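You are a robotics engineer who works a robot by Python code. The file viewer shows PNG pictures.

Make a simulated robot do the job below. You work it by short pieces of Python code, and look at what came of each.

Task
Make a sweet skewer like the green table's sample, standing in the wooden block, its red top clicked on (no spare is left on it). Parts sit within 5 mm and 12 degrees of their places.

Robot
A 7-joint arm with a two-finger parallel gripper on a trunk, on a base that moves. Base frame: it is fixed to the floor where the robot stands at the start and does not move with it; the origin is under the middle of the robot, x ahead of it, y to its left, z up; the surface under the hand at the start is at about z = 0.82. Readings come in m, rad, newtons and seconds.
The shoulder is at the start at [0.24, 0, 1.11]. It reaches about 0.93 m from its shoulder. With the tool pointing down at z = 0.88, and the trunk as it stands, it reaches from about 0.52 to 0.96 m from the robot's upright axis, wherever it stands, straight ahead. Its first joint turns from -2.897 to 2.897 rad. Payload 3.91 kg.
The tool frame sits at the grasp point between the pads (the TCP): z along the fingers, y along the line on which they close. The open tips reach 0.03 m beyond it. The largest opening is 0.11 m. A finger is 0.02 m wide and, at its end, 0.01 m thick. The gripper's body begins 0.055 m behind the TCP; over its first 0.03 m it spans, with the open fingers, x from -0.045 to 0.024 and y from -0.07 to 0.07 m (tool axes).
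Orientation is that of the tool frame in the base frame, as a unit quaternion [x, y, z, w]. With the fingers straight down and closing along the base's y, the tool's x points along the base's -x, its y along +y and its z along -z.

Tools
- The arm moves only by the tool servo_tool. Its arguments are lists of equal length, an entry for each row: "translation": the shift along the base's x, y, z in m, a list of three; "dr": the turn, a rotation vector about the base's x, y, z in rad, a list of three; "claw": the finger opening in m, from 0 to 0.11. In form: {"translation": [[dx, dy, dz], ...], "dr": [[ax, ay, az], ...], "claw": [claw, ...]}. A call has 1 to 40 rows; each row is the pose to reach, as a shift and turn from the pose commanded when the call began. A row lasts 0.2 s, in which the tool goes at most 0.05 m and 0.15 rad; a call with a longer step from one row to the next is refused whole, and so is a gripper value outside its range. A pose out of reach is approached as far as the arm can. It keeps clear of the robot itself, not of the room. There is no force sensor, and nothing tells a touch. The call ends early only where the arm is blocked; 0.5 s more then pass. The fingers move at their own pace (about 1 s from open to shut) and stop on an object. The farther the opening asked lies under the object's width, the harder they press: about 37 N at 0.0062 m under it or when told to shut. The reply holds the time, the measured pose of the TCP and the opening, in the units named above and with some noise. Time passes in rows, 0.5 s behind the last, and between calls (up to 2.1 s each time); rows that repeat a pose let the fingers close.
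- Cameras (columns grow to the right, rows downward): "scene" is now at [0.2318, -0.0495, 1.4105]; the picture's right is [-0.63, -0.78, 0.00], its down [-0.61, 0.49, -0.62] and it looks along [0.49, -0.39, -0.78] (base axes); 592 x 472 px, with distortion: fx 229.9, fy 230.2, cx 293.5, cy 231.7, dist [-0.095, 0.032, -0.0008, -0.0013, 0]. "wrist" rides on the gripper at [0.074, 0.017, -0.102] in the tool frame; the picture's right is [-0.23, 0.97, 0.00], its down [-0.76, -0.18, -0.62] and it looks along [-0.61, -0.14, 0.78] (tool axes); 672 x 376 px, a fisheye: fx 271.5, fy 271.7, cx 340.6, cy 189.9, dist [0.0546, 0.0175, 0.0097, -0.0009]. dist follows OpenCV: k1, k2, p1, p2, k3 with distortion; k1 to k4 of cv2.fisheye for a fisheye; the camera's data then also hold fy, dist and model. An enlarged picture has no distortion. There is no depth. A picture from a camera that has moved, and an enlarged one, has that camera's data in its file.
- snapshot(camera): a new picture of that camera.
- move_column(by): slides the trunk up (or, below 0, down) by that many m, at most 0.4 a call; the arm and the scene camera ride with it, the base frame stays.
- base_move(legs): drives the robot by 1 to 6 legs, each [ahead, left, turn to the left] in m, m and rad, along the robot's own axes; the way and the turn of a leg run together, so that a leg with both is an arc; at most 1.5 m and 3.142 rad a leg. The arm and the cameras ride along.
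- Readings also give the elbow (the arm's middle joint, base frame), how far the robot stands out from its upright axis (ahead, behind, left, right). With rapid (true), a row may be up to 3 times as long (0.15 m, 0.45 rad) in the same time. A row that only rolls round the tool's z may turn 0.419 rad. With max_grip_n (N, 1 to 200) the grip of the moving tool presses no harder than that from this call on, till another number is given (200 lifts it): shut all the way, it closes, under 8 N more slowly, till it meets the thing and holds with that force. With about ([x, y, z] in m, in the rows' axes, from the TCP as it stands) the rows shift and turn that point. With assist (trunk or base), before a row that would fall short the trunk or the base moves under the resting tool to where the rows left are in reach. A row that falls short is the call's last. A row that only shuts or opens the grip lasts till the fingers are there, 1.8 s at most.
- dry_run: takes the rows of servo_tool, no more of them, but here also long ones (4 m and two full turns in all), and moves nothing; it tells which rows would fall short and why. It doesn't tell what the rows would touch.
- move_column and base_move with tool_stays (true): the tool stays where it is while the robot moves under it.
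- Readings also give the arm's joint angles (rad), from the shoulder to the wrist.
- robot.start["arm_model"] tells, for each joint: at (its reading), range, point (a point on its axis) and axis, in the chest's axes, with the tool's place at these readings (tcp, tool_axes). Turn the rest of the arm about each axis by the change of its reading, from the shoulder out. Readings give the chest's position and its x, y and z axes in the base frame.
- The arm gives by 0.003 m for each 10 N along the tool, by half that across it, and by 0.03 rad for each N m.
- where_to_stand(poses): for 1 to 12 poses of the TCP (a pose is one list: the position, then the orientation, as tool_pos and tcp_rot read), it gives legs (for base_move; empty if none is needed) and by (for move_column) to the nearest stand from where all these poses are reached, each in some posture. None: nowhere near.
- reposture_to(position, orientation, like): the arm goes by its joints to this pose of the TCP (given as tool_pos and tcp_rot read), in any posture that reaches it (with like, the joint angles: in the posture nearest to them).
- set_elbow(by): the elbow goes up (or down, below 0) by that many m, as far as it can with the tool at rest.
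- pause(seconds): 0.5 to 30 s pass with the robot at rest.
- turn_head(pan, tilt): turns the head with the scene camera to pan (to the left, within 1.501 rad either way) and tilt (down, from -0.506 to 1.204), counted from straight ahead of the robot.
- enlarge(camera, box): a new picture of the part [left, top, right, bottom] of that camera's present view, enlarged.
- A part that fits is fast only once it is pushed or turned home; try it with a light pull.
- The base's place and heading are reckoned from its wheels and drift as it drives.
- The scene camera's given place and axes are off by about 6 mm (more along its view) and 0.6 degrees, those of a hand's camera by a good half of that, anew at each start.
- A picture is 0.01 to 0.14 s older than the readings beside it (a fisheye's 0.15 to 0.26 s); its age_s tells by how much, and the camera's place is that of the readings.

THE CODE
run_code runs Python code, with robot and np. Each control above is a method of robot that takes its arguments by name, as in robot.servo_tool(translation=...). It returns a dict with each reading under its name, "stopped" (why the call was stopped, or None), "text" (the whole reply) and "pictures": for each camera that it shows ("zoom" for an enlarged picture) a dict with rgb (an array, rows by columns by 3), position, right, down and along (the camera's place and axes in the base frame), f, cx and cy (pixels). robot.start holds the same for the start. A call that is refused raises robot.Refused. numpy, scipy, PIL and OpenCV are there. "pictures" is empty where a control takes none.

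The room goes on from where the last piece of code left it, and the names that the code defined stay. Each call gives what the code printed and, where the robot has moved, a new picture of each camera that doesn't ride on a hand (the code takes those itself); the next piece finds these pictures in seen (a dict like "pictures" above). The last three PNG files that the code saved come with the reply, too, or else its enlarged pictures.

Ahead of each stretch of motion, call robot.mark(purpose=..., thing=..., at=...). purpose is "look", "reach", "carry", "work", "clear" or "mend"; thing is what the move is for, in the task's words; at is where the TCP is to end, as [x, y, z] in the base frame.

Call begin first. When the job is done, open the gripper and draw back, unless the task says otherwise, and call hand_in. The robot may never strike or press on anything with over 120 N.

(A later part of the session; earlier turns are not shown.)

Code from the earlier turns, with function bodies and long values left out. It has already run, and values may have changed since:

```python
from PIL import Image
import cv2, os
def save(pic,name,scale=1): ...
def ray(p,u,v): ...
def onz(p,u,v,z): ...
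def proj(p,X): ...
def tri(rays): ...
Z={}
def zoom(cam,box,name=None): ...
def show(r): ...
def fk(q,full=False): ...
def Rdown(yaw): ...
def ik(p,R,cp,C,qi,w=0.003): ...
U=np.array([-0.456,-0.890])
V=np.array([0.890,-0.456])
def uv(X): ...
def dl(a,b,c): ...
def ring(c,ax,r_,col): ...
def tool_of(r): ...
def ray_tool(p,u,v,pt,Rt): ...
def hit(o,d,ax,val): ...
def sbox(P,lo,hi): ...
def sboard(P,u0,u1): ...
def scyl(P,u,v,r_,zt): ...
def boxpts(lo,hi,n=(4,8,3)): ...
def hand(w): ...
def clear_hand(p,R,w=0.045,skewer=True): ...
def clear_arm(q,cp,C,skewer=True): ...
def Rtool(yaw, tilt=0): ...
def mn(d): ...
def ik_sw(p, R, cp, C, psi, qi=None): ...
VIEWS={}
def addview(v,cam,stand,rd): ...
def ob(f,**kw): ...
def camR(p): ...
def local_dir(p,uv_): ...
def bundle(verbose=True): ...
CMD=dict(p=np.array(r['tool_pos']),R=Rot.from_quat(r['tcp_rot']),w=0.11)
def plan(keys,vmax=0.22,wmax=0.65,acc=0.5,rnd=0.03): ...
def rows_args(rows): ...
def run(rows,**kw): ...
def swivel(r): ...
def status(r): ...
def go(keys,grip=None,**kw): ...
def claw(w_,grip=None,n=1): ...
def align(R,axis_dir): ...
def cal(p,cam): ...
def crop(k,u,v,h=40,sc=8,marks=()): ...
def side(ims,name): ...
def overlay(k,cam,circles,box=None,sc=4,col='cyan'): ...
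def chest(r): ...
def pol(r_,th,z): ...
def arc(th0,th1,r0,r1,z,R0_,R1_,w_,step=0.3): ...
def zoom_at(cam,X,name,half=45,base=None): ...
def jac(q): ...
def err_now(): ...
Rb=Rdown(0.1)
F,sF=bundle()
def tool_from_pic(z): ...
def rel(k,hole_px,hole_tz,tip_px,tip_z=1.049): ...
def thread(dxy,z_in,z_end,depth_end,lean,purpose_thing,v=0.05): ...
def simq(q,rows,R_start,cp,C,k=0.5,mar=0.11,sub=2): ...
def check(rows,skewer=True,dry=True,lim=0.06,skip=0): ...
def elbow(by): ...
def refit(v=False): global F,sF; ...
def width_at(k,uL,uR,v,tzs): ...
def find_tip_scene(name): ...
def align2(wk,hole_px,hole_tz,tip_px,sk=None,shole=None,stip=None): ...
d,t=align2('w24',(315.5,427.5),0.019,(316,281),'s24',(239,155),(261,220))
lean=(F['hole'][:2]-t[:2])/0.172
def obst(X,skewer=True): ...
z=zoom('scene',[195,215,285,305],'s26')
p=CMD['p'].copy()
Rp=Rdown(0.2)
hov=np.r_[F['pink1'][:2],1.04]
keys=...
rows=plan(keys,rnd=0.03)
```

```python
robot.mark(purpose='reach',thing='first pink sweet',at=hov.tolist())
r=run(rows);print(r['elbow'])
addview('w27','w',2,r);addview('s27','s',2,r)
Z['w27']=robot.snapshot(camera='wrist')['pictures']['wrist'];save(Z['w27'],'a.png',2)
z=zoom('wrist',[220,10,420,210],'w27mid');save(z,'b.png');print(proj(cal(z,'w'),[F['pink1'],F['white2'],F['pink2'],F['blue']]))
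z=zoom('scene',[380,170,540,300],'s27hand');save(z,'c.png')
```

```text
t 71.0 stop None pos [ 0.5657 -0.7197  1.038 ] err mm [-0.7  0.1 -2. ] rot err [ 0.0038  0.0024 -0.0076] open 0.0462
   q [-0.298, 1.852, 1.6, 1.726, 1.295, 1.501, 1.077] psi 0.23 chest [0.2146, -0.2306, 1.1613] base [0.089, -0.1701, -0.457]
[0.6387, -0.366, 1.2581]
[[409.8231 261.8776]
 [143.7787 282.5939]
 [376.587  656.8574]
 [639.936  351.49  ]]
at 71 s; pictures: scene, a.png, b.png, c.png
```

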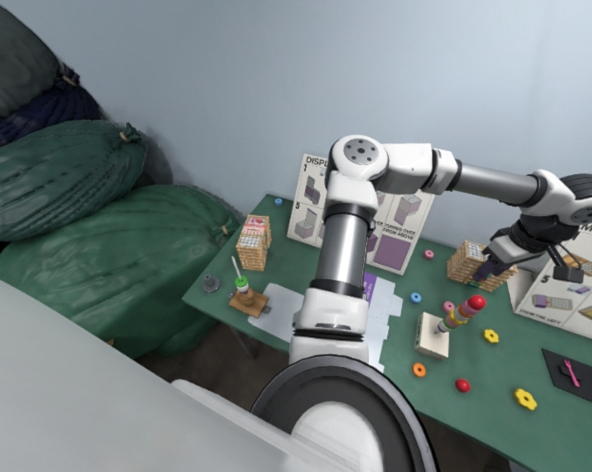

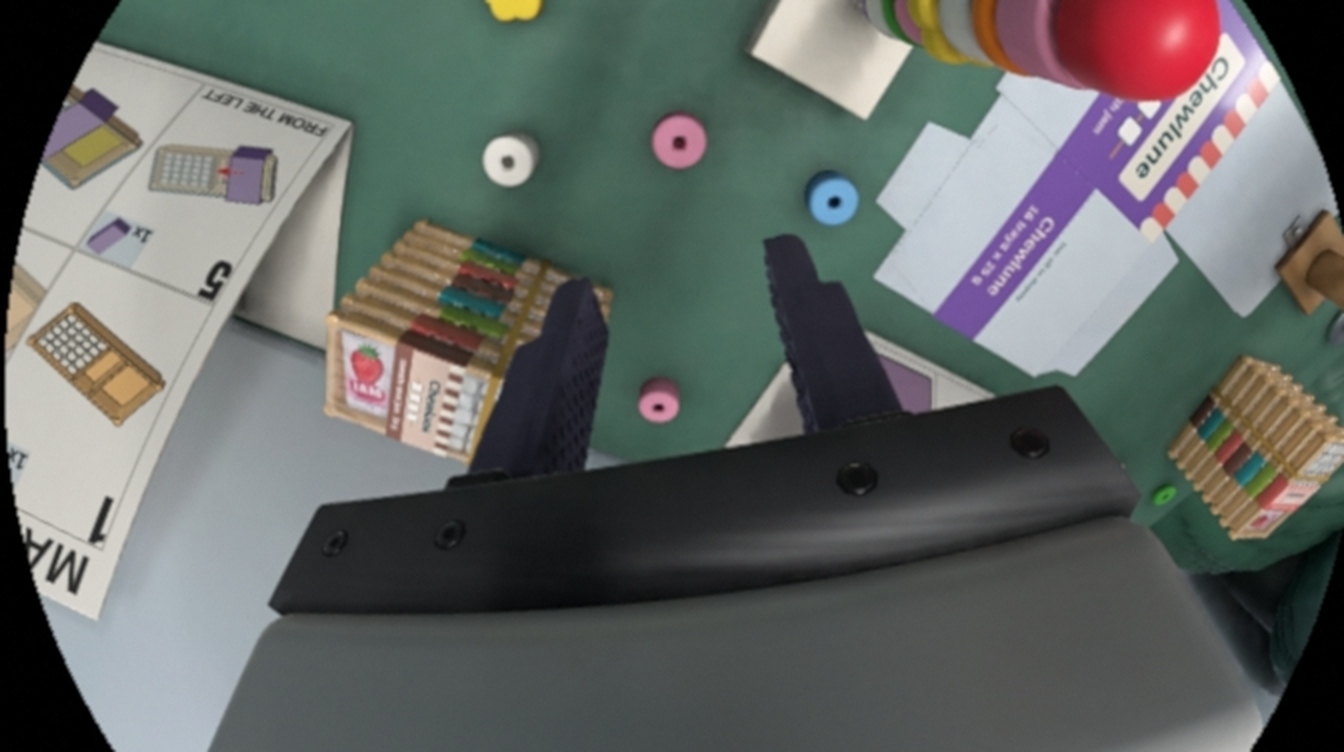

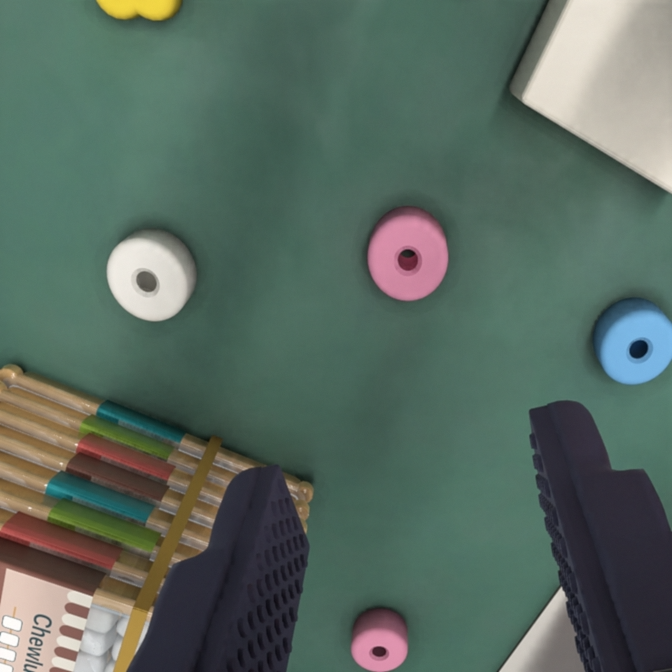

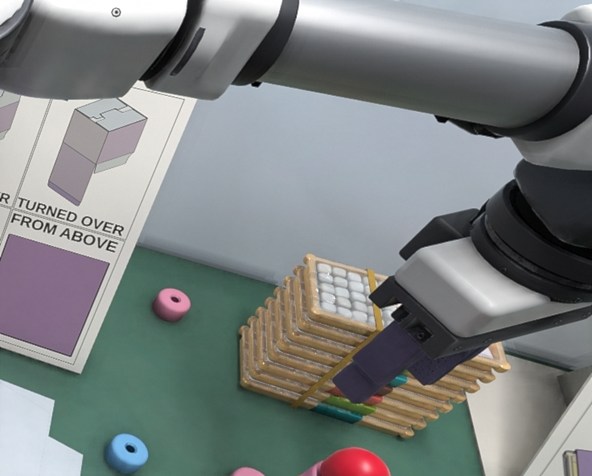

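```python
ob('pink1',w27mid=(408,260));ob('white2',w27mid=(147,281));ob('pink2',w27mid=(380,653));ob('blue',w27mid=(639,350))
z=zoom('wrist',[140,90,320,260],'w27stack');save(z,'a.png');print(proj(cal(z,'w'),[F['srBL'],F['srFL'],F['srBR']]))
z=zoom('wrist',[290,130,470,250],'w27gap');save(z,'b.png');print(proj(cal(z,'w'),[F['bdBR'],F['pink2']]))
z=zoom('scene',[465,190,585,290],'s27hand2');save(z,'c.png')
```

```text
[[531.5807 561.6682]
 [584.9967 441.553 ]
 [135.5956 447.5718]]
[[440.4728 217.1496]
 [139.0768 391.1172]]
at 71 s; pictures: a.png, b.png, c.png
```

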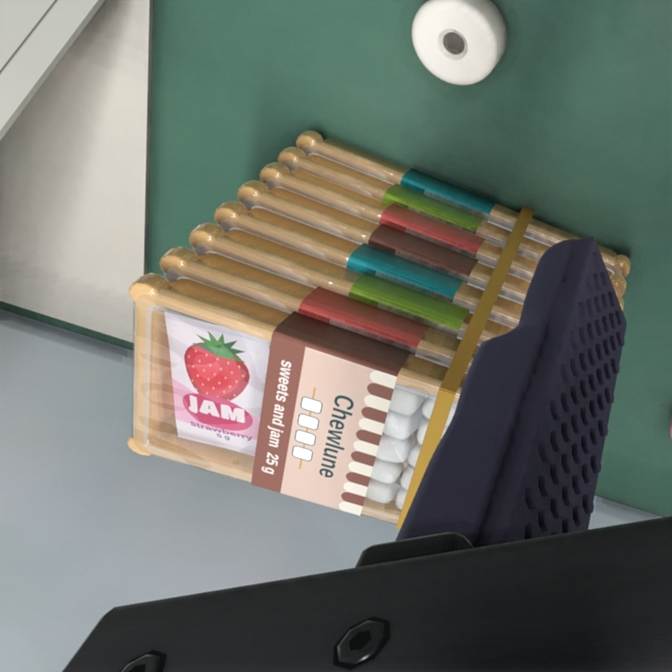

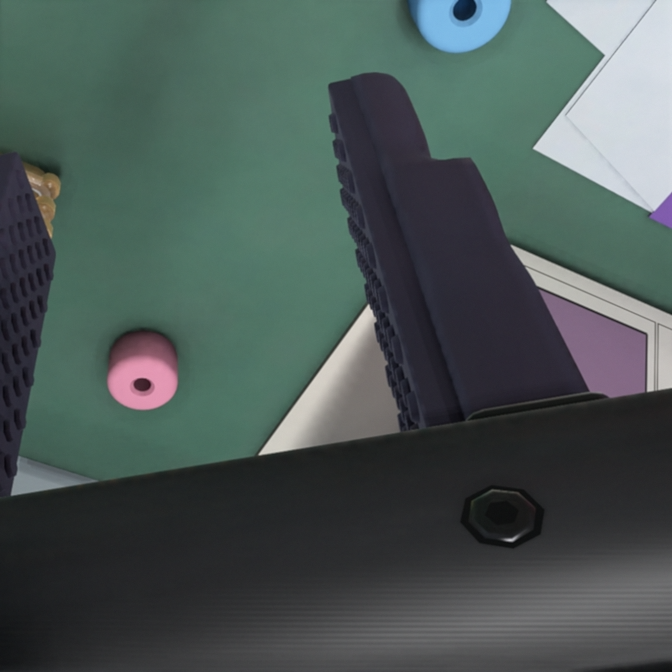

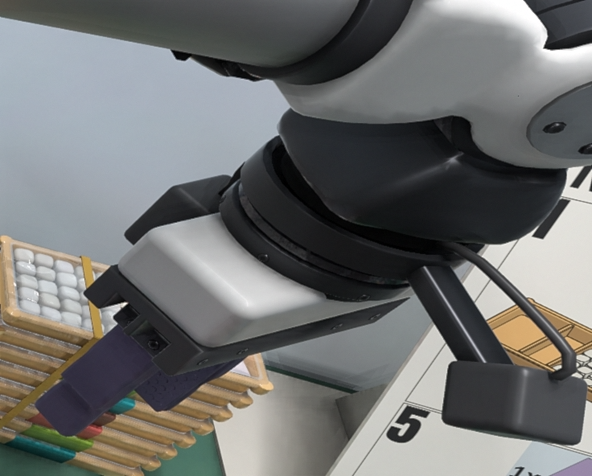

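```python
ob('srBR',w27stack=(138,446));ob('srFR',w27stack=(144,290),s1stack=(430,166),s2gap=(590,272));ob('srFRb',w27stack=(310,143),s1stack=(415,372),s2gap=(468,362));ob('srFLb',w27mid=(305,491),s2gap=(255,296),s27hand=(246,382))
ob('srBL',s27hand=(309,260));ob('srFL',s27hand=(314,312))
refit()
for f in('pink1','white2','pink2','srBL','srFL','srBR','srFR','srFRb','srFLb','bdBR','tipB'): print(f,F[f],sF[f],uv(F[f]))
zg=cal(Z['w27gap'],'w');print('baseplate edge',[uv(onz(zg,*a,0.822)) for a in[(368,303),(258,455)]],'table back',[uv(onz(zg,*a,0.82)) for a in[(22,458),(100,480)]])
zs=cal(Z['w27stack'],'w');print('wall',[uv(onz(zs,*a,0.82)) for a in[(0,311),(132,350)]],'board2 plate',[uv(onz(zs,*a,0.822)) for a in[(152,10),(146,270)]])
pa,Ra=VIEWS['s27']['tool'];pb,Rb13=VIEWS['s13']['tool']
for a,b in(((126,234),(412,139)),((172,186),(487,130)),((229,177),(575,144))):
    ra=ray_tool(cal(Z['s27hand2'],'s'),*a,pa,Ra);rb=ray_tool(cal(Z['s13white'],'s'),*b,pb,Rb13);print(tri([ra,rb]),hit(*ra,1,0.015),hit(*rb,1,0.015))
for a in((448,362),(447,415),(585,382),(580,443),(520,440)): print('cam',hit(*ray_tool(cal(Z['s27hand2'],'s'),*a,pa,Ra),1,0.03))
for a in((84,293),(160,378),(170,328),(119,262),(150,232),(240,327)): print('body',hit(*ray_tool(cal(Z['s27hand2'],'s'),*a,pa,Ra),1,0.058))
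```

```text
pink1 [ 0.5663 -0.7207  0.8401] [0.0008 0.0007 0.0014] [0.3832 0.8326 0.8401]
white2 [ 0.5693 -0.8176  0.8411] [0.0009 0.0009 0.0017] [0.4681 0.8795 0.8411]
pink2 [ 0.7572 -0.7435  0.8402] [0.0013 0.0009 0.0016] [0.3164 1.013  0.8402]
srBL [ 0.718  -0.7968  0.9478] [0.0034 0.0034 0.0037] [0.3817 1.0024 0.9478]
srFL [ 0.6649 -0.7706  0.9441] [0.0029 0.0031 0.0035] [0.3826 0.9432 0.9441]
srBR [ 0.6589 -0.9127  0.9477] [0.0033 0.004  0.0038] [0.5118 1.0026 0.9477]
srFR [ 0.6062 -0.8877  0.9423] [0.0023 0.0033 0.0036] [0.5137 0.9443 0.9423]
srFRb [ 0.6065 -0.8878  0.8297] [0.0015 0.002  0.0029] [0.5136 0.9447 0.8297]
srFLb [ 0.6652 -0.7721  0.8303] [0.0014 0.001  0.0023] [0.3838 0.9441 0.8303]
bdBR [ 0.6887 -0.6241  0.8227] [0.0014 0.0013 0.002 ] [0.2414 0.8975 0.8227]
tipB [ 0.6364 -0.1317  1.0493] [0.0008 0.0003 0.0014] [-0.173   0.6265  1.0493]
baseplate edge [array([0.2446, 0.9452, 0.822 ]), array([0.2446, 1.0431, 0.822 ])] table back [array([0.3444, 1.0939, 0.82  ]), array([0.3051, 1.0924, 0.82  ])]
wall [array([0.6365, 1.0939, 0.82  ]), array([0.5807, 1.0924, 0.82  ])] board2 plate [array([0.5735, 0.9212, 0.822 ]), array([0.5742, 1.0399, 0.822 ])]
(array([-0.0429,  0.0151, -0.0605]), [0.0008091296473921164, 0.0008091296473921528]) [-0.0422  0.015  -0.0609] [-0.0437  0.015  -0.0596]
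(array([-0.0434,  0.015 , -0.0928]), [0.000282291123314407, 0.0002822911233143957]) [-0.0432  0.015  -0.093 ] [-0.0437  0.015  -0.0925]
(array([-0.0431, -0.0162, -0.091 ]), [0.0012826899680870231, 0.001282689968087041]) [-0.0305  0.015  -0.1118] [-0.0374  0.015  -0.1218]
cam [ 0.0647  0.03   -0.1173]
cam [ 0.0775  0.03   -0.102 ]
cam [ 0.0878  0.03   -0.14  ]
cam [ 0.1011  0.03   -0.1233]
cam [ 0.0933  0.03   -0.1115]
body [-0.0201  0.058  -0.0579]
body [ 0.023   0.058  -0.0537]
body [ 0.0113  0.058  -0.0743]
body [-0.0196  0.058  -0.081 ]
body [-0.0198  0.058  -0.1009]
body [ 0.026   0.058  -0.0954]
at 71 s; pictures: none, as the robot has not moved
```

```python
def hand(w):
    P=[boxpts((-0.022,-0.061,-0.103),(0.025,0.061,-0.055),(5,13,5)),boxpts((-0.045,-0.017,-0.094),(-0.02,0.017,-0.059),(3,4,3)),boxpts((0.062,-0.003,-0.142),(0.102,0.037,-0.097),(4,4,3)),boxpts((0.03,0,-0.16),(0.075,0.025,-0.12),(4,2,2))]
    for sg in(-1,1): P.append(boxpts((-0.01,sg*w/2,-0.055),(0.01,sg*(w/2+0.015),0.03),(2,2,8)))
    P=np.vstack(P);r_=np.zeros(len(P))
    P=np.vstack([P,[[0,0,-0.12],[0,0,-0.14],[0,0,-0.165],[0,0,-0.205]]]);r_=np.r_[r_,0.04,0.041,0.04,0.048]
    return P,r_
def obst(X,skewer=True):
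    P=np.stack([X[:,:2]@U,X[:,:2]@V,X[:,2]],1)
    o=dict(wall=1.092-P[:,1],board1=sboard(P-[0,0.010,0],-0.178,0.245),board2=sboard(P-[0,0.01,0],0.572,1.01),
      stackR=sbox(P,(0.378,0.938,0.7),(0.519,1.010,0.949)),sample=scyl(P,0.338,0.723,0.018,1.06),sblock=sbox(P,(0.302,0.672,0.7),(0.375,0.775,0.858)))
    a=np.arctan2(0.0186,0.0615);c,s_=np.cos(a),np.sin(a);Q=P-[-0.236,0.787,0]
    o['stackL']=sbox(np.stack([c*Q[:,0]+s_*Q[:,1],-s_*Q[:,0]+c*Q[:,1],Q[:,2]],1),(-0.037,-0.070,0.7),(0.037,0.070,0.948))
    if skewer: o['skewer']=scyl(P,-0.174,0.622,0.018,1.052)
    return o
c=onz(cal(Z['w27mid'],'w'),408,260,0.841);pt,Rt=tool_from_pic(Z['w27mid']);print(c,pt,CMD['p'])
pg=np.r_[c[:2],0.8535]
rows=plan([(pg+[0,0,0.05],Rp,0.046),(pg,Rp,0.046,0.1)]);Q=check(rows)
```

```text
[ 0.5656 -0.7204  0.841 ] [ 0.5649 -0.719   1.0377] [ 0.5664 -0.7198  1.04  ]
8 rows; clearances {'hand-stackR': (0.051, 7), 'hand-sample': (0.035, 7), 'hand-sblock': (0.025, 5), 'arm-sample': (0.034, 7)} end psi 0.22 [-0.25  1.6   1.86  1.71  1.58  1.28  1.03]
every row is in reach
at 71 s; pictures: scene
```

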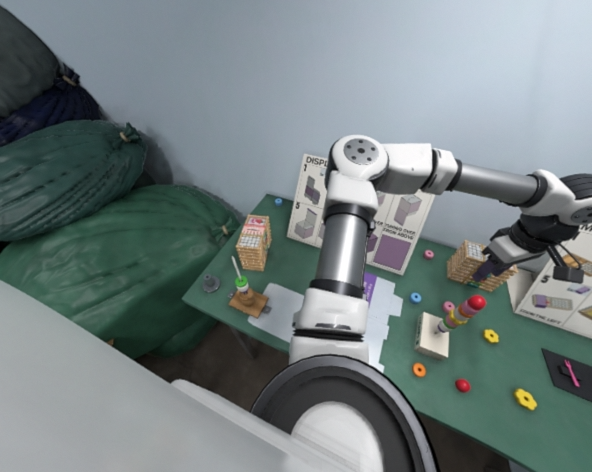

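```python
robot.mark(purpose='reach',thing='first pink sweet',at=pg.tolist())
r=run(rows)
addview('w28','w',2,r)
z=zoom('wrist',[270,60,420,210],'w28');save(z,'a.png')
def blob(k,mask_fn):
    rgb=Z[k]['rgb'];hsv=cv2.cvtColor(rgb,cv2.COLOR_RGB2HSV);m=mask_fn(hsv[...,0].astype(int),hsv[...,1].astype(int),hsv[...,2].astype(int)).astype(np.uint8)
    m=cv2.morphologyEx(m,cv2.MORPH_OPEN,np.ones((5,5),np.uint8));n,lab,st,ce=cv2.connectedComponentsWithStats(m);i=1+np.argmax(st[1:,4]);x,y,w_,h_=st[i,:4]
    return (x+(w_-1)/2,y+(h_-1)/2),(x,y,x+w_-1,y+h_-1)
pinkm=lambda h,s_,v:(h>155)&(s_>50)&(v>50)
cc,bb=blob('w28',pinkm);print(cc,bb)
if abs(cc[0]-318)<35 and abs(cc[1]-421)<30:
    r=claw(0.0,grip=12)
    z=zoom('wrist',[270,60,420,210],'w29');save(z,'b.png')
z=find_tip_scene('s29');save(z,'c.png')
```

```text
t 73.1 stop None pos [ 0.5678 -0.7198  0.854 ] err mm [2.2 0.6 0.5] rot err [ 0.0038  0.0024 -0.0076] open 0.0462
   q [-0.248, 1.616, 1.873, 1.707, 1.564, 1.269, 1.038] psi 0.24 chest [0.2147, -0.2305, 1.1613] base [0.089, -0.1701, -0.457]
(np.float64(311.0), np.float64(417.5)) (np.int32(190), np.int32(283), np.int32(432), np.int32(552))
t 74.8 stop None pos [ 0.5677 -0.7197  0.8538] err mm [2.1 0.7 0.3] rot err [0.0038 0.0024 0.0023] open 0.0293
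   q [-0.248, 1.616, 1.873, 1.709, 1.564, 1.267, 1.028] psi 0.24 chest [0.2146, -0.2305, 1.1613] base [0.089, -0.1701, -0.457]
at 75 s; pictures: scene, a.png, b.png, c.png
```

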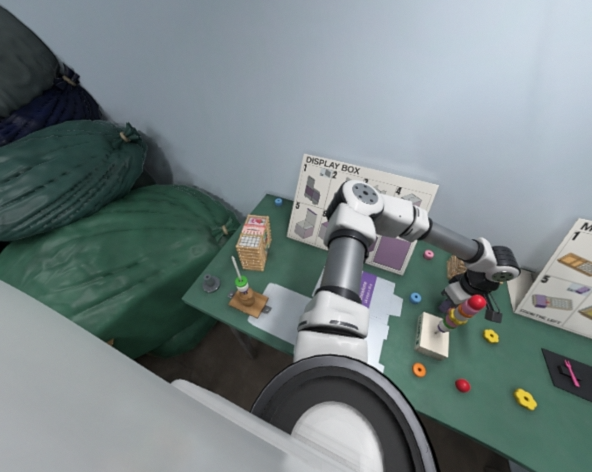

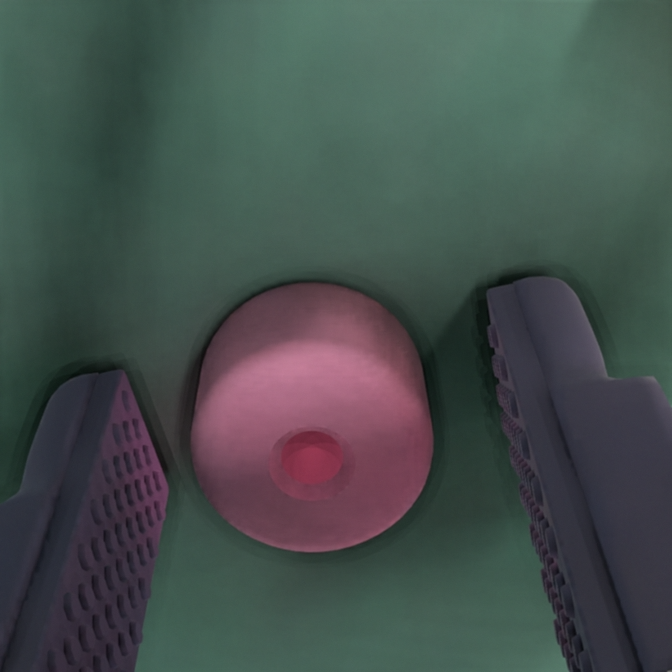

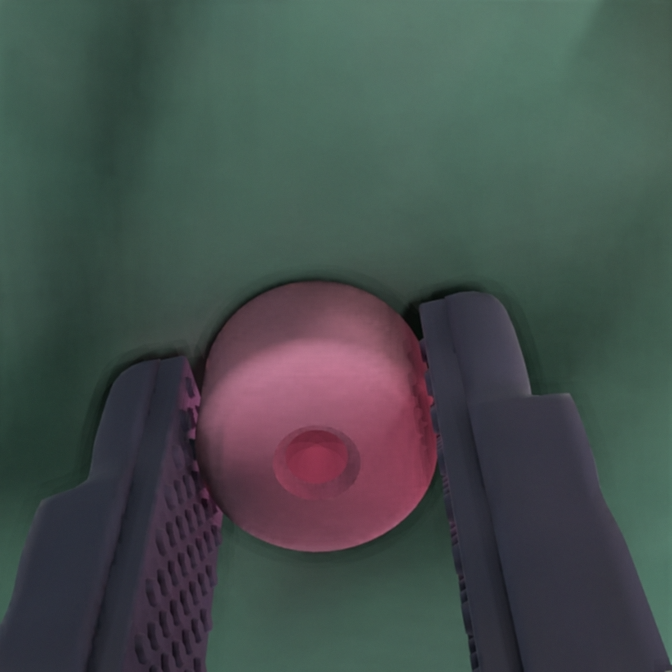

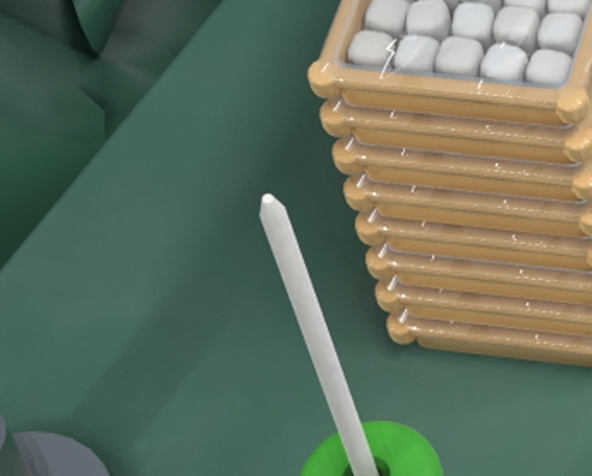

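```python
tip=onz(cal(Z['s29'],'s'),268,198,1.049);print(tip)
hov=np.r_[tip[:2]+[-0.001,-0.0015],1.123]
p=CMD['p'].copy()
keys=[(np.r_[p[:2],1.03],Rp,0),(np.r_[0.615,-0.66,1.11],Rp,0),(np.r_[0.665,-0.40,1.123],Rdown(0.15),0),(hov,Rb,0)]
rows=plan(keys,rnd=0.06);Q=check(rows)
robot.mark(purpose='carry',thing='first pink sweet to the stick',at=hov.tolist())
r=run(rows)
z=zoom('wrist',[270,60,420,210],'w30');save(z,'a.png');print(proj(cal(z,'w'),tip))
z=zoom('scene',[195,215,285,305],'s30');save(z,'b.png');print(proj(cal(z,'s'),tip))
```

```text
[ 0.6343 -0.1263  1.049 ]
21 rows; clearances {'hand-stackR': (0.051, 1), 'hand-sample': (0.035, 3), 'hand-sblock': (0.03, 0), 'hand-skewer': (0.041, 20), 'arm-sample': (0.036, 0)} end psi 0.07 [-2.03  1.83  1.21  2.17  1.15  1.71  2.36]
every row is in reach
t 79.5 stop None pos [ 0.6354 -0.1259  1.1238] err mm [2.1 1.9 0.8] rot err [0.002  0.0001 0.    ] open 0.0292
   q [-2.021, 1.801, 1.203, 2.168, 1.173, 1.731, 2.358] psi 0.04 chest [0.2147, -0.2314, 1.1619] base [0.089, -0.1701, -0.457]
[306.005  251.9882]
[261.2917 220.0247]
at 79 s; pictures: scene, a.png, b.png
```

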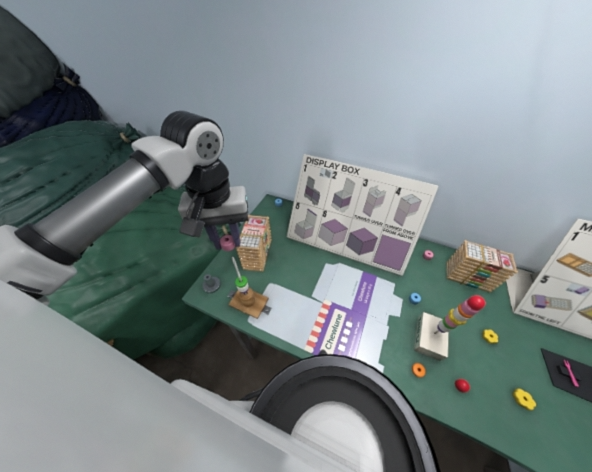

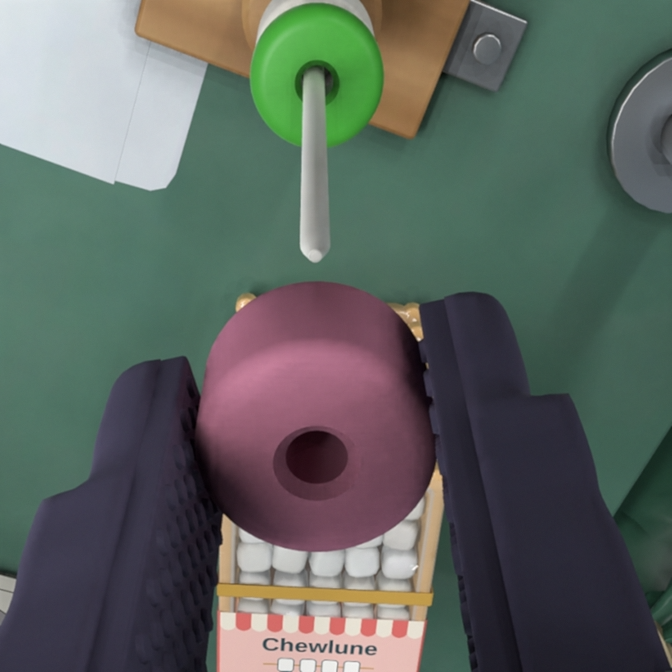

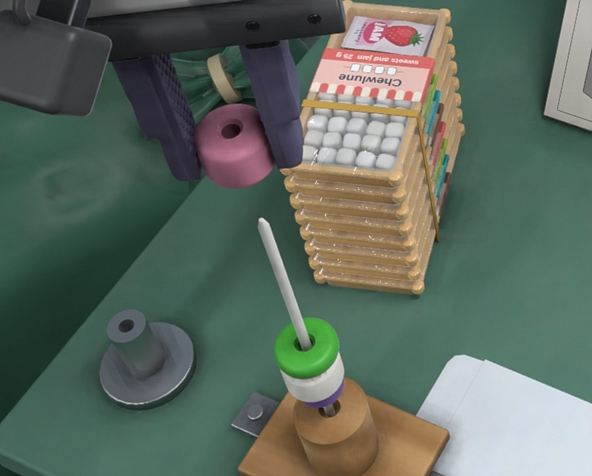

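```python
d,t=align2('w30',(316.5,463),0.012,(315,255.5),'s30',(230,129),(261.5,221))
assert np.linalg.norm(d[:2])<0.005
lean=(F['hole'][:2]-t[:2])/0.172
r=thread(d[:2],1.090,1.012,0.06,lean,'first pink sweet onto the stick',v=0.07)
z=zoom('wrist',[270,60,420,260],'w31');save(z,'a.png')
```

```text
tool(pic) [ 0.6358 -0.1248  1.1232] hole in tool [ 0.0002 -0.0001  0.012 ] tip [ 0.635 -0.125  1.049]
wrist: tip-hole [-0.0006 -0.0001 -0.0622]
scene: tip-hole [ 0.0001  0.0005 -0.0622] [ 0.6337 -0.1265  1.049 ]
t 82.2 stop None pos [ 0.6314 -0.1279  1.0086] err mm [-0.6  1.  -3.4] rot err [ 0.0061 -0.0017  0.002 ] open 0.0292
   q [-2.035, 1.682, 1.452, 2.286, 1.412, 1.588, 2.32] psi 0.05 chest [0.2156, -0.2301, 1.158] base [0.089, -0.1701, -0.457]
at 82 s; pictures: scene, a.png
```

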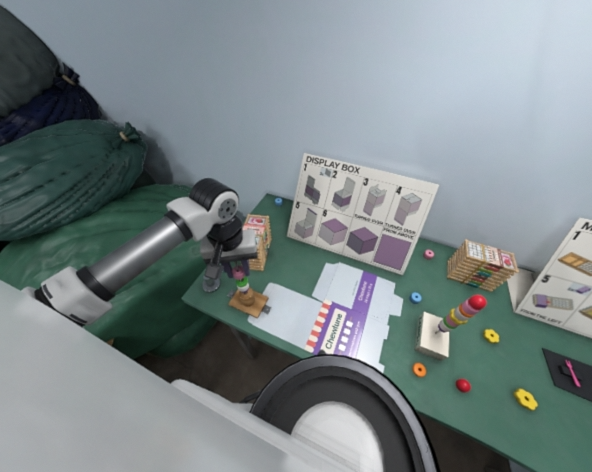

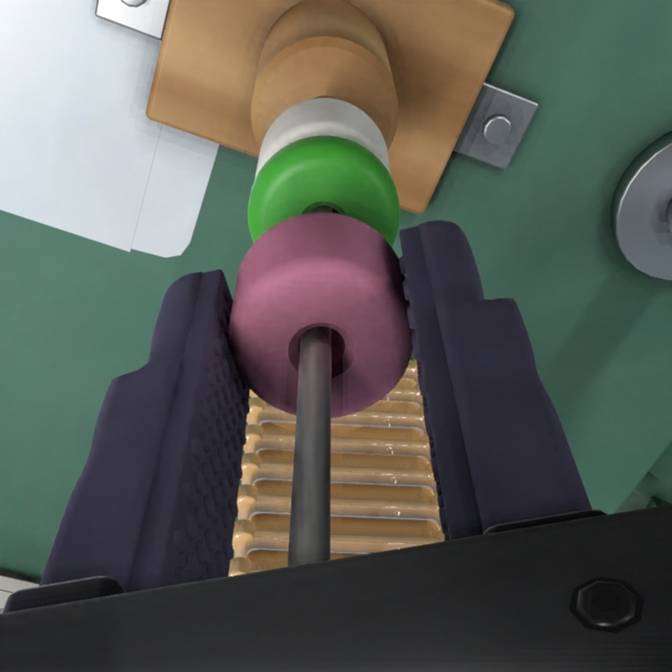

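```python
def rectify(k,cam,c,half=0.028,n=280):
    zz=cal(Z[k],cam);g=np.linspace(-half,half,n);X,Y=np.meshgrid(g,-g)
    P=proj(zz,np.stack([c[0]+X.ravel(),c[1]+Y.ravel(),np.full(n*n,c[2])],1)).astype(np.float32)
    return cv2.remap(Z[k]['rgb'],P[:,0].reshape(n,n),P[:,1].reshape(n,n),cv2.INTER_CUBIC)
ims=[Image.fromarray(rectify('w12yel','w',F['yel1']-[0,0,0.003])).resize((420,420)),Image.fromarray(rectify('w12yel','w',F['yel2']-[0,0,0.003])).resize((420,420))]
sx=F['samplehole']
ims+=[Image.fromarray(rectify('s1sample','s',np.r_[sx[:2],0.974])).resize((420,420)),Image.fromarray(rectify('s0sample','s',np.r_[sx[:2],0.974])).resize((420,420))]
side(ims,'a.png')
cp,C=chest(r);qn=np.array([0.22,1.749,1.97,2.012,1.576,1.131,0.684])
for nm in('yel1','yel2'):
    for psi in(0.1,0.22,0.37,0.5):
        q,e,ps=ik_sw(np.r_[F[nm][:2],0.852],Rdown(0).as_matrix(),cp,C,psi,qn);print(nm,psi,mn(clear_arm(q,cp,C)),mn(clear_hand(np.r_[F[nm][:2],0.852],Rdown(0).as_matrix())))
```

```text
yel1 0.1 ('sample', -0.013) ('sblock', 0.123)
yel1 0.22 ('sample', 0.005) ('sblock', 0.123)
yel1 0.37 ('sample', 0.026) ('sblock', 0.123)
yel1 0.5 ('sample', 0.043) ('sblock', 0.123)
yel2 0.1 ('sample', 0.004) ('sblock', 0.077)
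yel2 0.22 ('sample', 0.012) ('sblock', 0.077)
yel2 0.37 ('sample', 0.022) ('sblock', 0.077)
yel2 0.5 ('sample', 0.03) ('sblock', 0.077)
at 82 s; pictures: a.png
```

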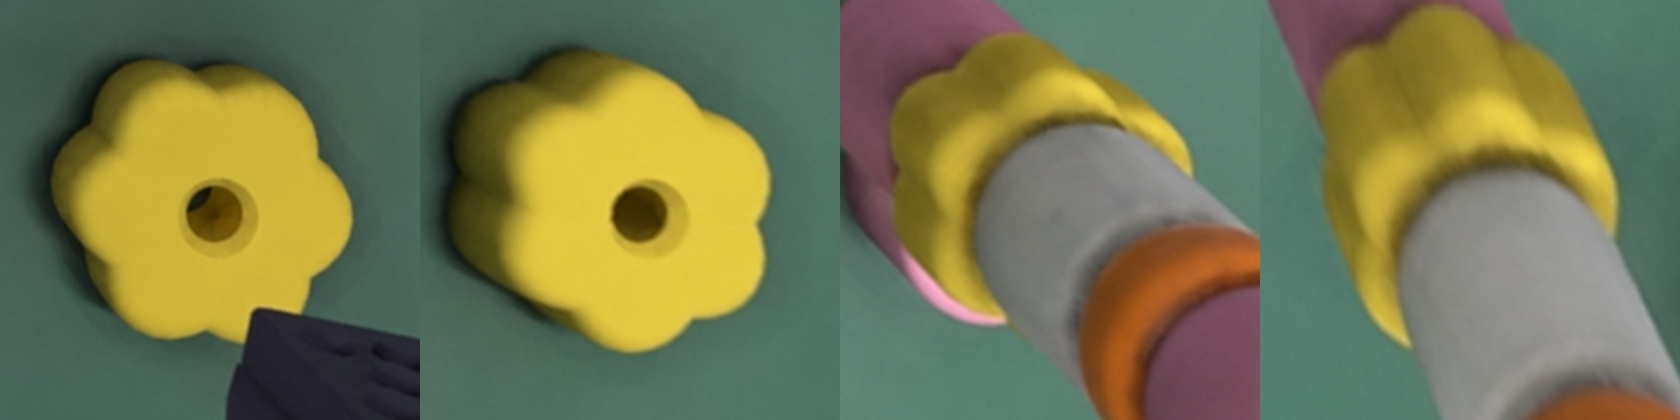

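```python
robot.mark(purpose='clear',thing='first pink sweet',at=CMD['p'].tolist())
r=claw(0.046)
z=zoom('scene',[195,215,285,305],'s32');save(z,'c.png')
p=CMD['p'].copy();Ry=Rdown(-0.087);hov=np.r_[F['yel1'][:2],0.935]
keys=[(np.r_[p[:2],1.12],Rb,0.046),(np.r_[0.665,-0.33,1.12],Rdown(0.06),0.05),(np.r_[0.57,-0.56,1.12],Rdown(0.0),0.054),(np.r_[0.40,-0.74,1.105],Ry,0.054),(np.r_[hov[:2],1.02],Ry,0.054),(hov,Ry,0.054)]
rows=plan(keys,rnd=0.05);Q=check(rows,skip=4);print(rows[:5,:3])
```

```text
t 82.9 stop None pos [ 0.6314 -0.1279  1.0086] err mm [-0.6  1.  -3.4] rot err [ 0.0041 -0.0018 -0.006 ] open 0.0461
   q [-2.035, 1.682, 1.452, 2.286, 1.412, 1.588, 2.328] psi 0.05 chest [0.2156, -0.2301, 1.158] base [0.089, -0.1701, -0.457]
25 rows; clearances {'hand-sample': (0.021, 16), 'hand-skewer': (0.044, 4)} end psi 0.18 [0.19 1.69 1.71 1.74 1.48 1.41 0.85]
every row is in reach
[[ 0.632  -0.1289  1.0216]
 [ 0.632  -0.1289  1.0503]
 [ 0.6325 -0.1322  1.0925]
 [ 0.6376 -0.1633  1.1186]
 [ 0.6446 -0.2058  1.12  ]]
at 83 s; pictures: scene, c.png
```

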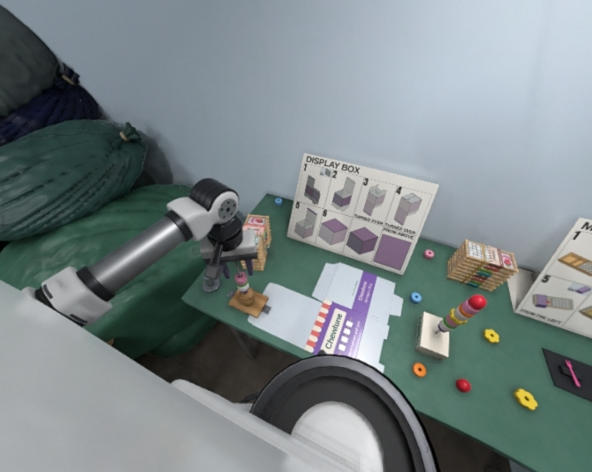

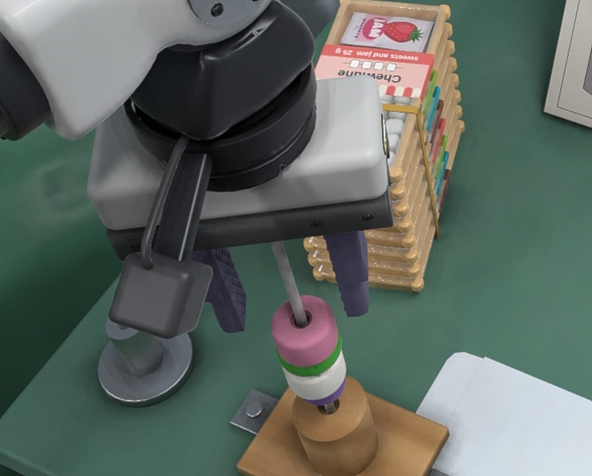

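```python
keys=[(np.r_[p[:2],1.128],Rb,0.046),(np.r_[0.665,-0.33,1.128],Rdown(0.06),0.05),(np.r_[0.57,-0.56,1.128],Rdown(0.0),0.054),(np.r_[0.40,-0.74,1.118],Ry,0.054),(np.r_[hov[:2],1.02],Ry,0.054),(hov,Ry,0.054)]
rows=plan(keys,rnd=0.045);Q=check(rows,skip=4,dry=False)
robot.mark(purpose='reach',thing='yellow flower',at=hov.tolist())
r=run(rows);print(r['elbow'])
r=elbow(0.10)
addview('w33','w',2,r)
z=zoom('wrist',[270,30,420,180],'w33');save(z,'a.png');print(proj(cal(z,'w'),F['yel1']))
Image.fromarray(rectify('w33','w',F['yel1']-[0,0,0.002])).resize((560,560)).save('b.png')
```

```text
25 rows; clearances {'hand-sample': (0.032, 16), 'hand-skewer': (0.049, 4)} end psi 0.18 [0.19 1.69 1.72 1.74 1.48 1.41 0.85]
t 88.4 stop None pos [ 0.336  -0.7911  0.9362] err mm [-0.7  0.3  1.2] rot err [ 0.0038 -0.0042 -0.005 ] open 0.0531
   q [0.201, 1.726, 1.759, 1.742, 1.447, 1.365, 0.859] psi 0.24 chest [0.2139, -0.2314, 1.1617] base [0.089, -0.1701, -0.457]
[0.5617, -0.5197, 1.2132]
t 89.6 stop None pos [ 0.3371 -0.7915  0.9356] err mm [ 0.4 -0.1  0.6] rot err [ 0.0018 -0.0041 -0.005 ] open 0.0531
   q [0.307, 2.023, 2.059, 1.744, 1.15, 1.061, 0.948] psi 0.65 chest [0.2142, -0.2315, 1.1617] base [0.089, -0.1701, -0.457]
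[0.5208, -0.5276, 1.3065] []
[321.3229 334.9801]
at 90 s; pictures: scene, a.png, b.png
```

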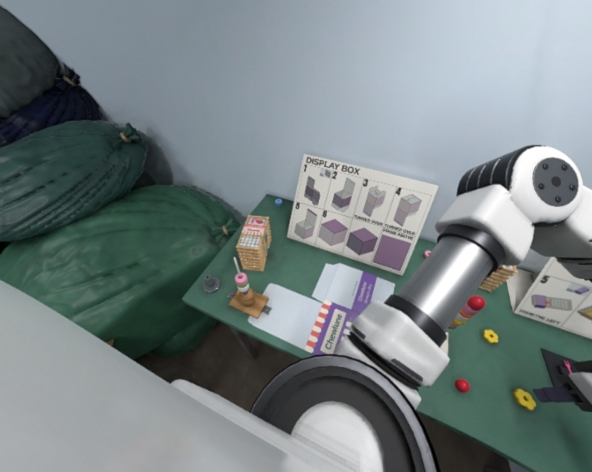

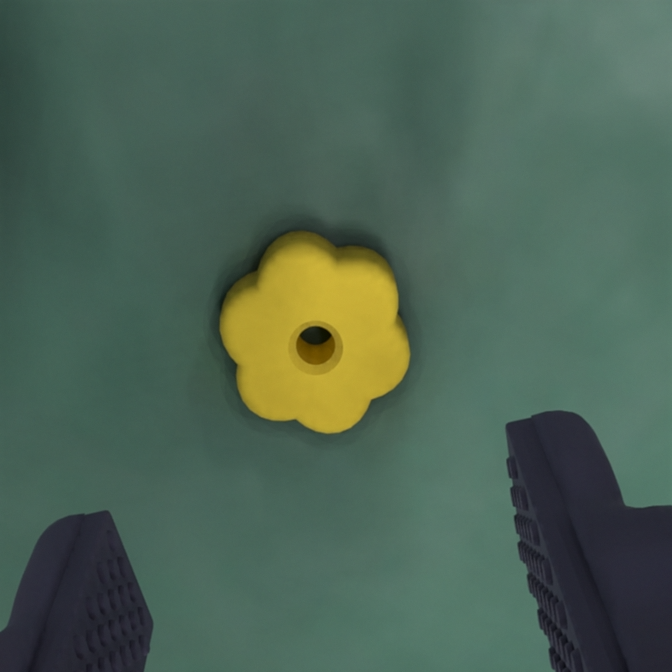

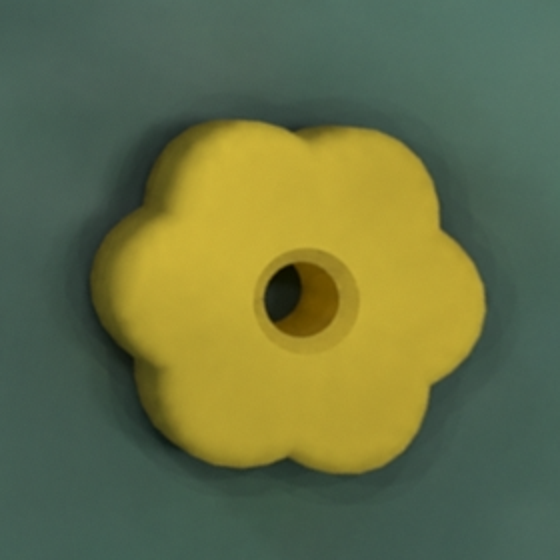

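```python
c=onz(cal(Z['w33'],'w'),316,348,0.833);pt,Rt=tool_from_pic(Z['w33']);print(c,pt,CMD['p'])
Ry=Rdown(-0.05);pg=np.r_[c[:2]-0.5*(pt-CMD['p'])[:2],0.852]
rows=plan([(pg+[0,0,0.035],Ry,0.052),(pg,Ry,0.052,0.08)]);Q=check(rows,dry=False)
robot.mark(purpose='reach',thing='yellow flower',at=pg.tolist())
r=run(rows)
z=zoom('wrist',[270,60,420,210],'w34');save(z,'a.png')
yelm=lambda h,s_,v:(h>15)&(h<35)&(s_>100)&(v>50)
cc,bb=blob('w34',yelm);print(cc,bb)
if abs(cc[0]-318)<35 and abs(cc[1]-410)<30:
    r=claw(0.0,grip=12)
    z=zoom('wrist',[270,60,420,210],'w35');save(z,'b.png')
z=find_tip_scene('s35');save(z,'c.png')
```

```text
[ 0.3385 -0.7931  0.833 ] [ 0.3371 -0.7925  0.9356] [ 0.3367 -0.7914  0.935 ]
6 rows; clearances {'arm-sample': (0.044, 5)} end psi 0.50 [0.3  1.79 2.06 1.7  1.39 1.07 0.83]
t 91.8 stop None pos [ 0.3393 -0.7923  0.8515] err mm [ 1.1  0.3 -0.5] rot err [-0.004  -0.0019 -0.004 ] open 0.0559
   q [0.328, 1.836, 2.114, 1.7, 1.342, 1.012, 0.846] psi 0.57 chest [0.2148, -0.2306, 1.1636] base [0.089, -0.1701, -0.457]
(np.float64(320.5), np.float64(386.0)) (np.int32(174), np.int32(240), np.int32(467), np.int32(532))
t 93.6 stop None pos [ 0.3393 -0.7923  0.8515] err mm [ 1.1  0.3 -0.5] rot err [-0.004  -0.0019 -0.004 ] open 0.0358
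   q [0.328, 1.836, 2.114, 1.7, 1.342, 1.014, 0.846] psi 0.57 chest [0.2148, -0.2306, 1.1635] base [0.089, -0.1701, -0.457]
at 94 s; pictures: scene, a.png, b.png, c.png
```

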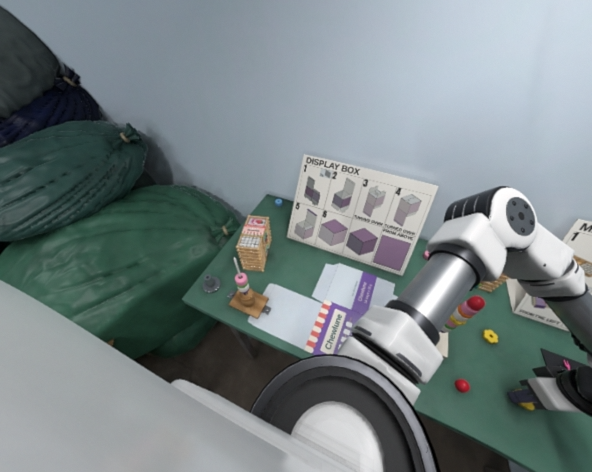

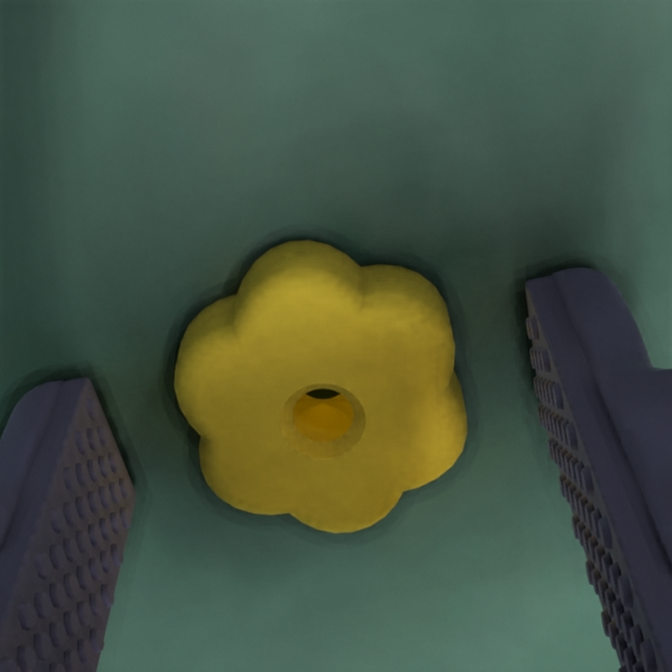

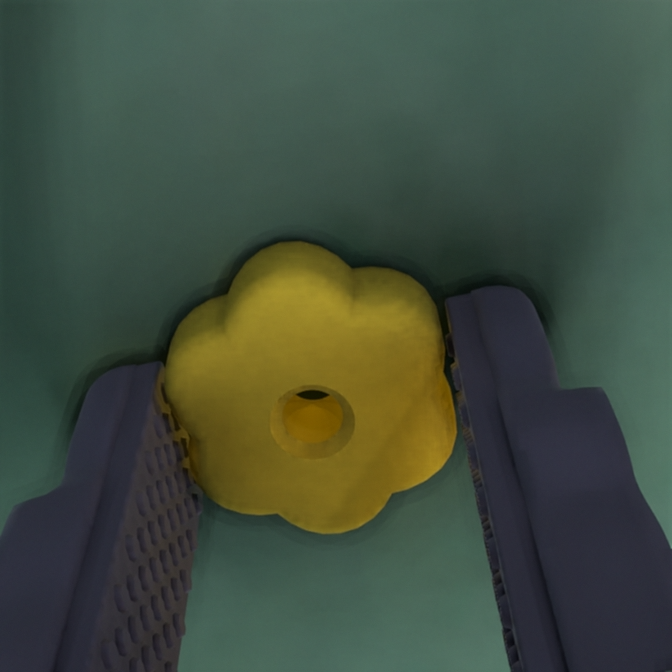

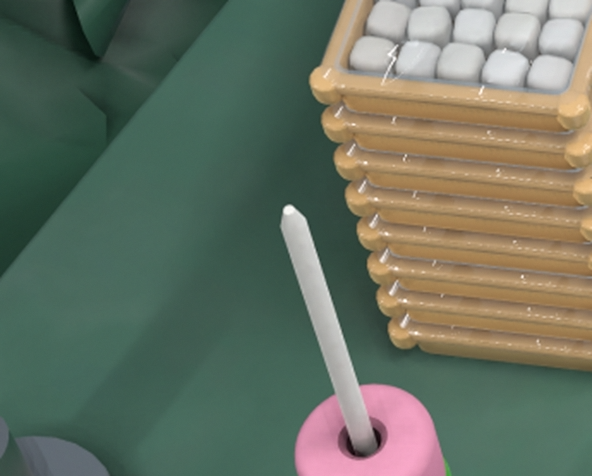

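```python
tip=onz(cal(Z['s35'],'s'),289,210,1.049);print(tip)
Rf=Rdown(0.56);pt,Rt=tool_from_pic(Z['w35']);h=hit(*ray_tool(cal(Z['w35'],'w'),312.5,422,pt,Rt),2,0.018);print(h)
hov=np.r_[tip[:2]+[-0.001,-0.0015]-Rf.apply(h)[:2],1.138]
p=CMD['p'].copy()
keys=[(np.r_[p[:2],1.02],Ry,0),(np.r_[0.40,-0.74,1.12],Ry,0),(np.r_[0.57,-0.56,1.135],Rdown(0.1),0),(np.r_[0.665,-0.33,1.138],Rdown(0.35),0),(hov,Rf,0)]
rows=plan(keys,rnd=0.06);Q=check(rows)
robot.mark(purpose='carry',thing='yellow flower to the stick',at=hov.tolist())
r=run(rows)
z=zoom('wrist',[270,60,420,210],'w36');save(z,'a.png');print(proj(cal(z,'w'),tip))
z=zoom('scene',[195,205,285,295],'s36');save(z,'b.png');print(proj(cal(z,'s'),tip))
```

```text
[ 0.633 -0.13   1.049]
[ 0.0024 -0.0001  0.018 ]
25 rows; clearances {'hand-sample': (0.036, 9), 'hand-skewer': (0.056, 24), 'arm-sample': (0.056, 0)} end psi 0.08 [-2.03  1.85  1.19  2.16  1.12  1.71  1.9 ]
every row is in reach
t 99.1 stop None pos [ 0.6356 -0.1282  1.1378] err mm [ 1.6  1.9 -0.2] rot err [-0.0014 -0.0025 -0.0026] open 0.0358
   q [-2.007, 1.812, 1.166, 2.145, 1.143, 1.761, 1.895] psi 0.03 chest [0.2139, -0.2315, 1.1601] base [0.089, -0.1701, -0.457]
[318.7937 205.281 ]
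[268.0781 272.3781]
at 99 s; pictures: scene, a.png, b.png
```

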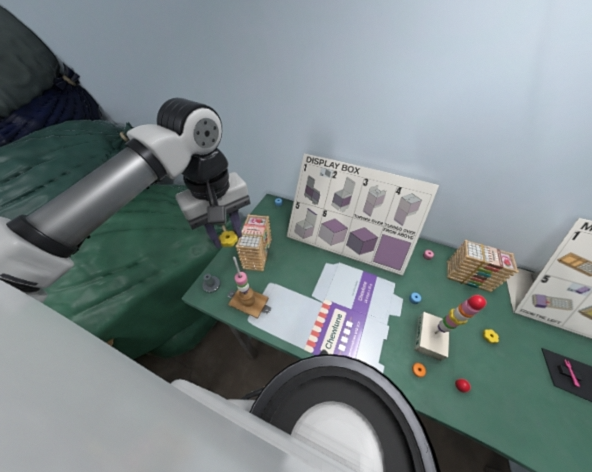

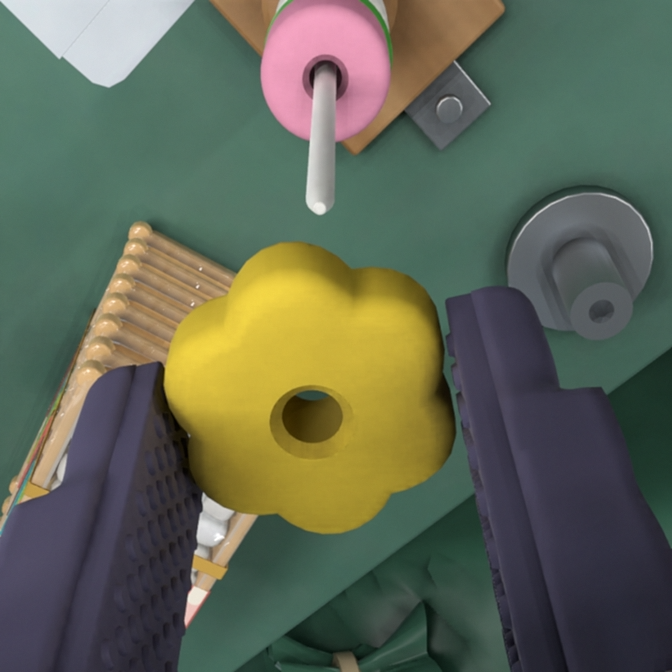

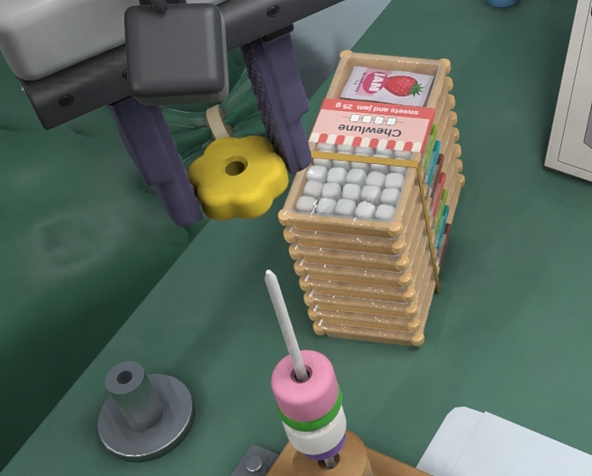

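```python
d,t=align2('w36',(312.5,422),0.018,(319.5,208),'s36',(235,165),(268.5,273))
assert np.linalg.norm(d[:2])<0.005
lean=(F['hole'][:2]-t[:2])/0.172
r=thread(d[:2],1.087,1.010,0.06,lean,'yellow flower onto the stick',v=0.07)
z=zoom('wrist',[270,60,420,260],'w37');save(z,'a.png')
```

```text
tool(pic) [ 0.6367 -0.1286  1.1374] hole in tool [ 0.0024 -0.0001  0.018 ] tip [ 0.6334 -0.1297  1.049 ]
wrist: tip-hole [-0.0014  0.0004 -0.0704]
scene: tip-hole [-0.0007  0.0012 -0.0704] [ 0.6327 -0.1302  1.049 ]
t 101.8 stop None pos [ 0.6339 -0.1278  1.0101] err mm [1.4 1.3 0.1] rot err [ 0.0006 -0.0019 -0.0026] open 0.0358
   q [-2.028, 1.665, 1.449, 2.279, 1.421, 1.6, 1.864] psi 0.03 chest [0.214, -0.2314, 1.1606] base [0.089, -0.1701, -0.457]
at 102 s; pictures: scene, a.png
```

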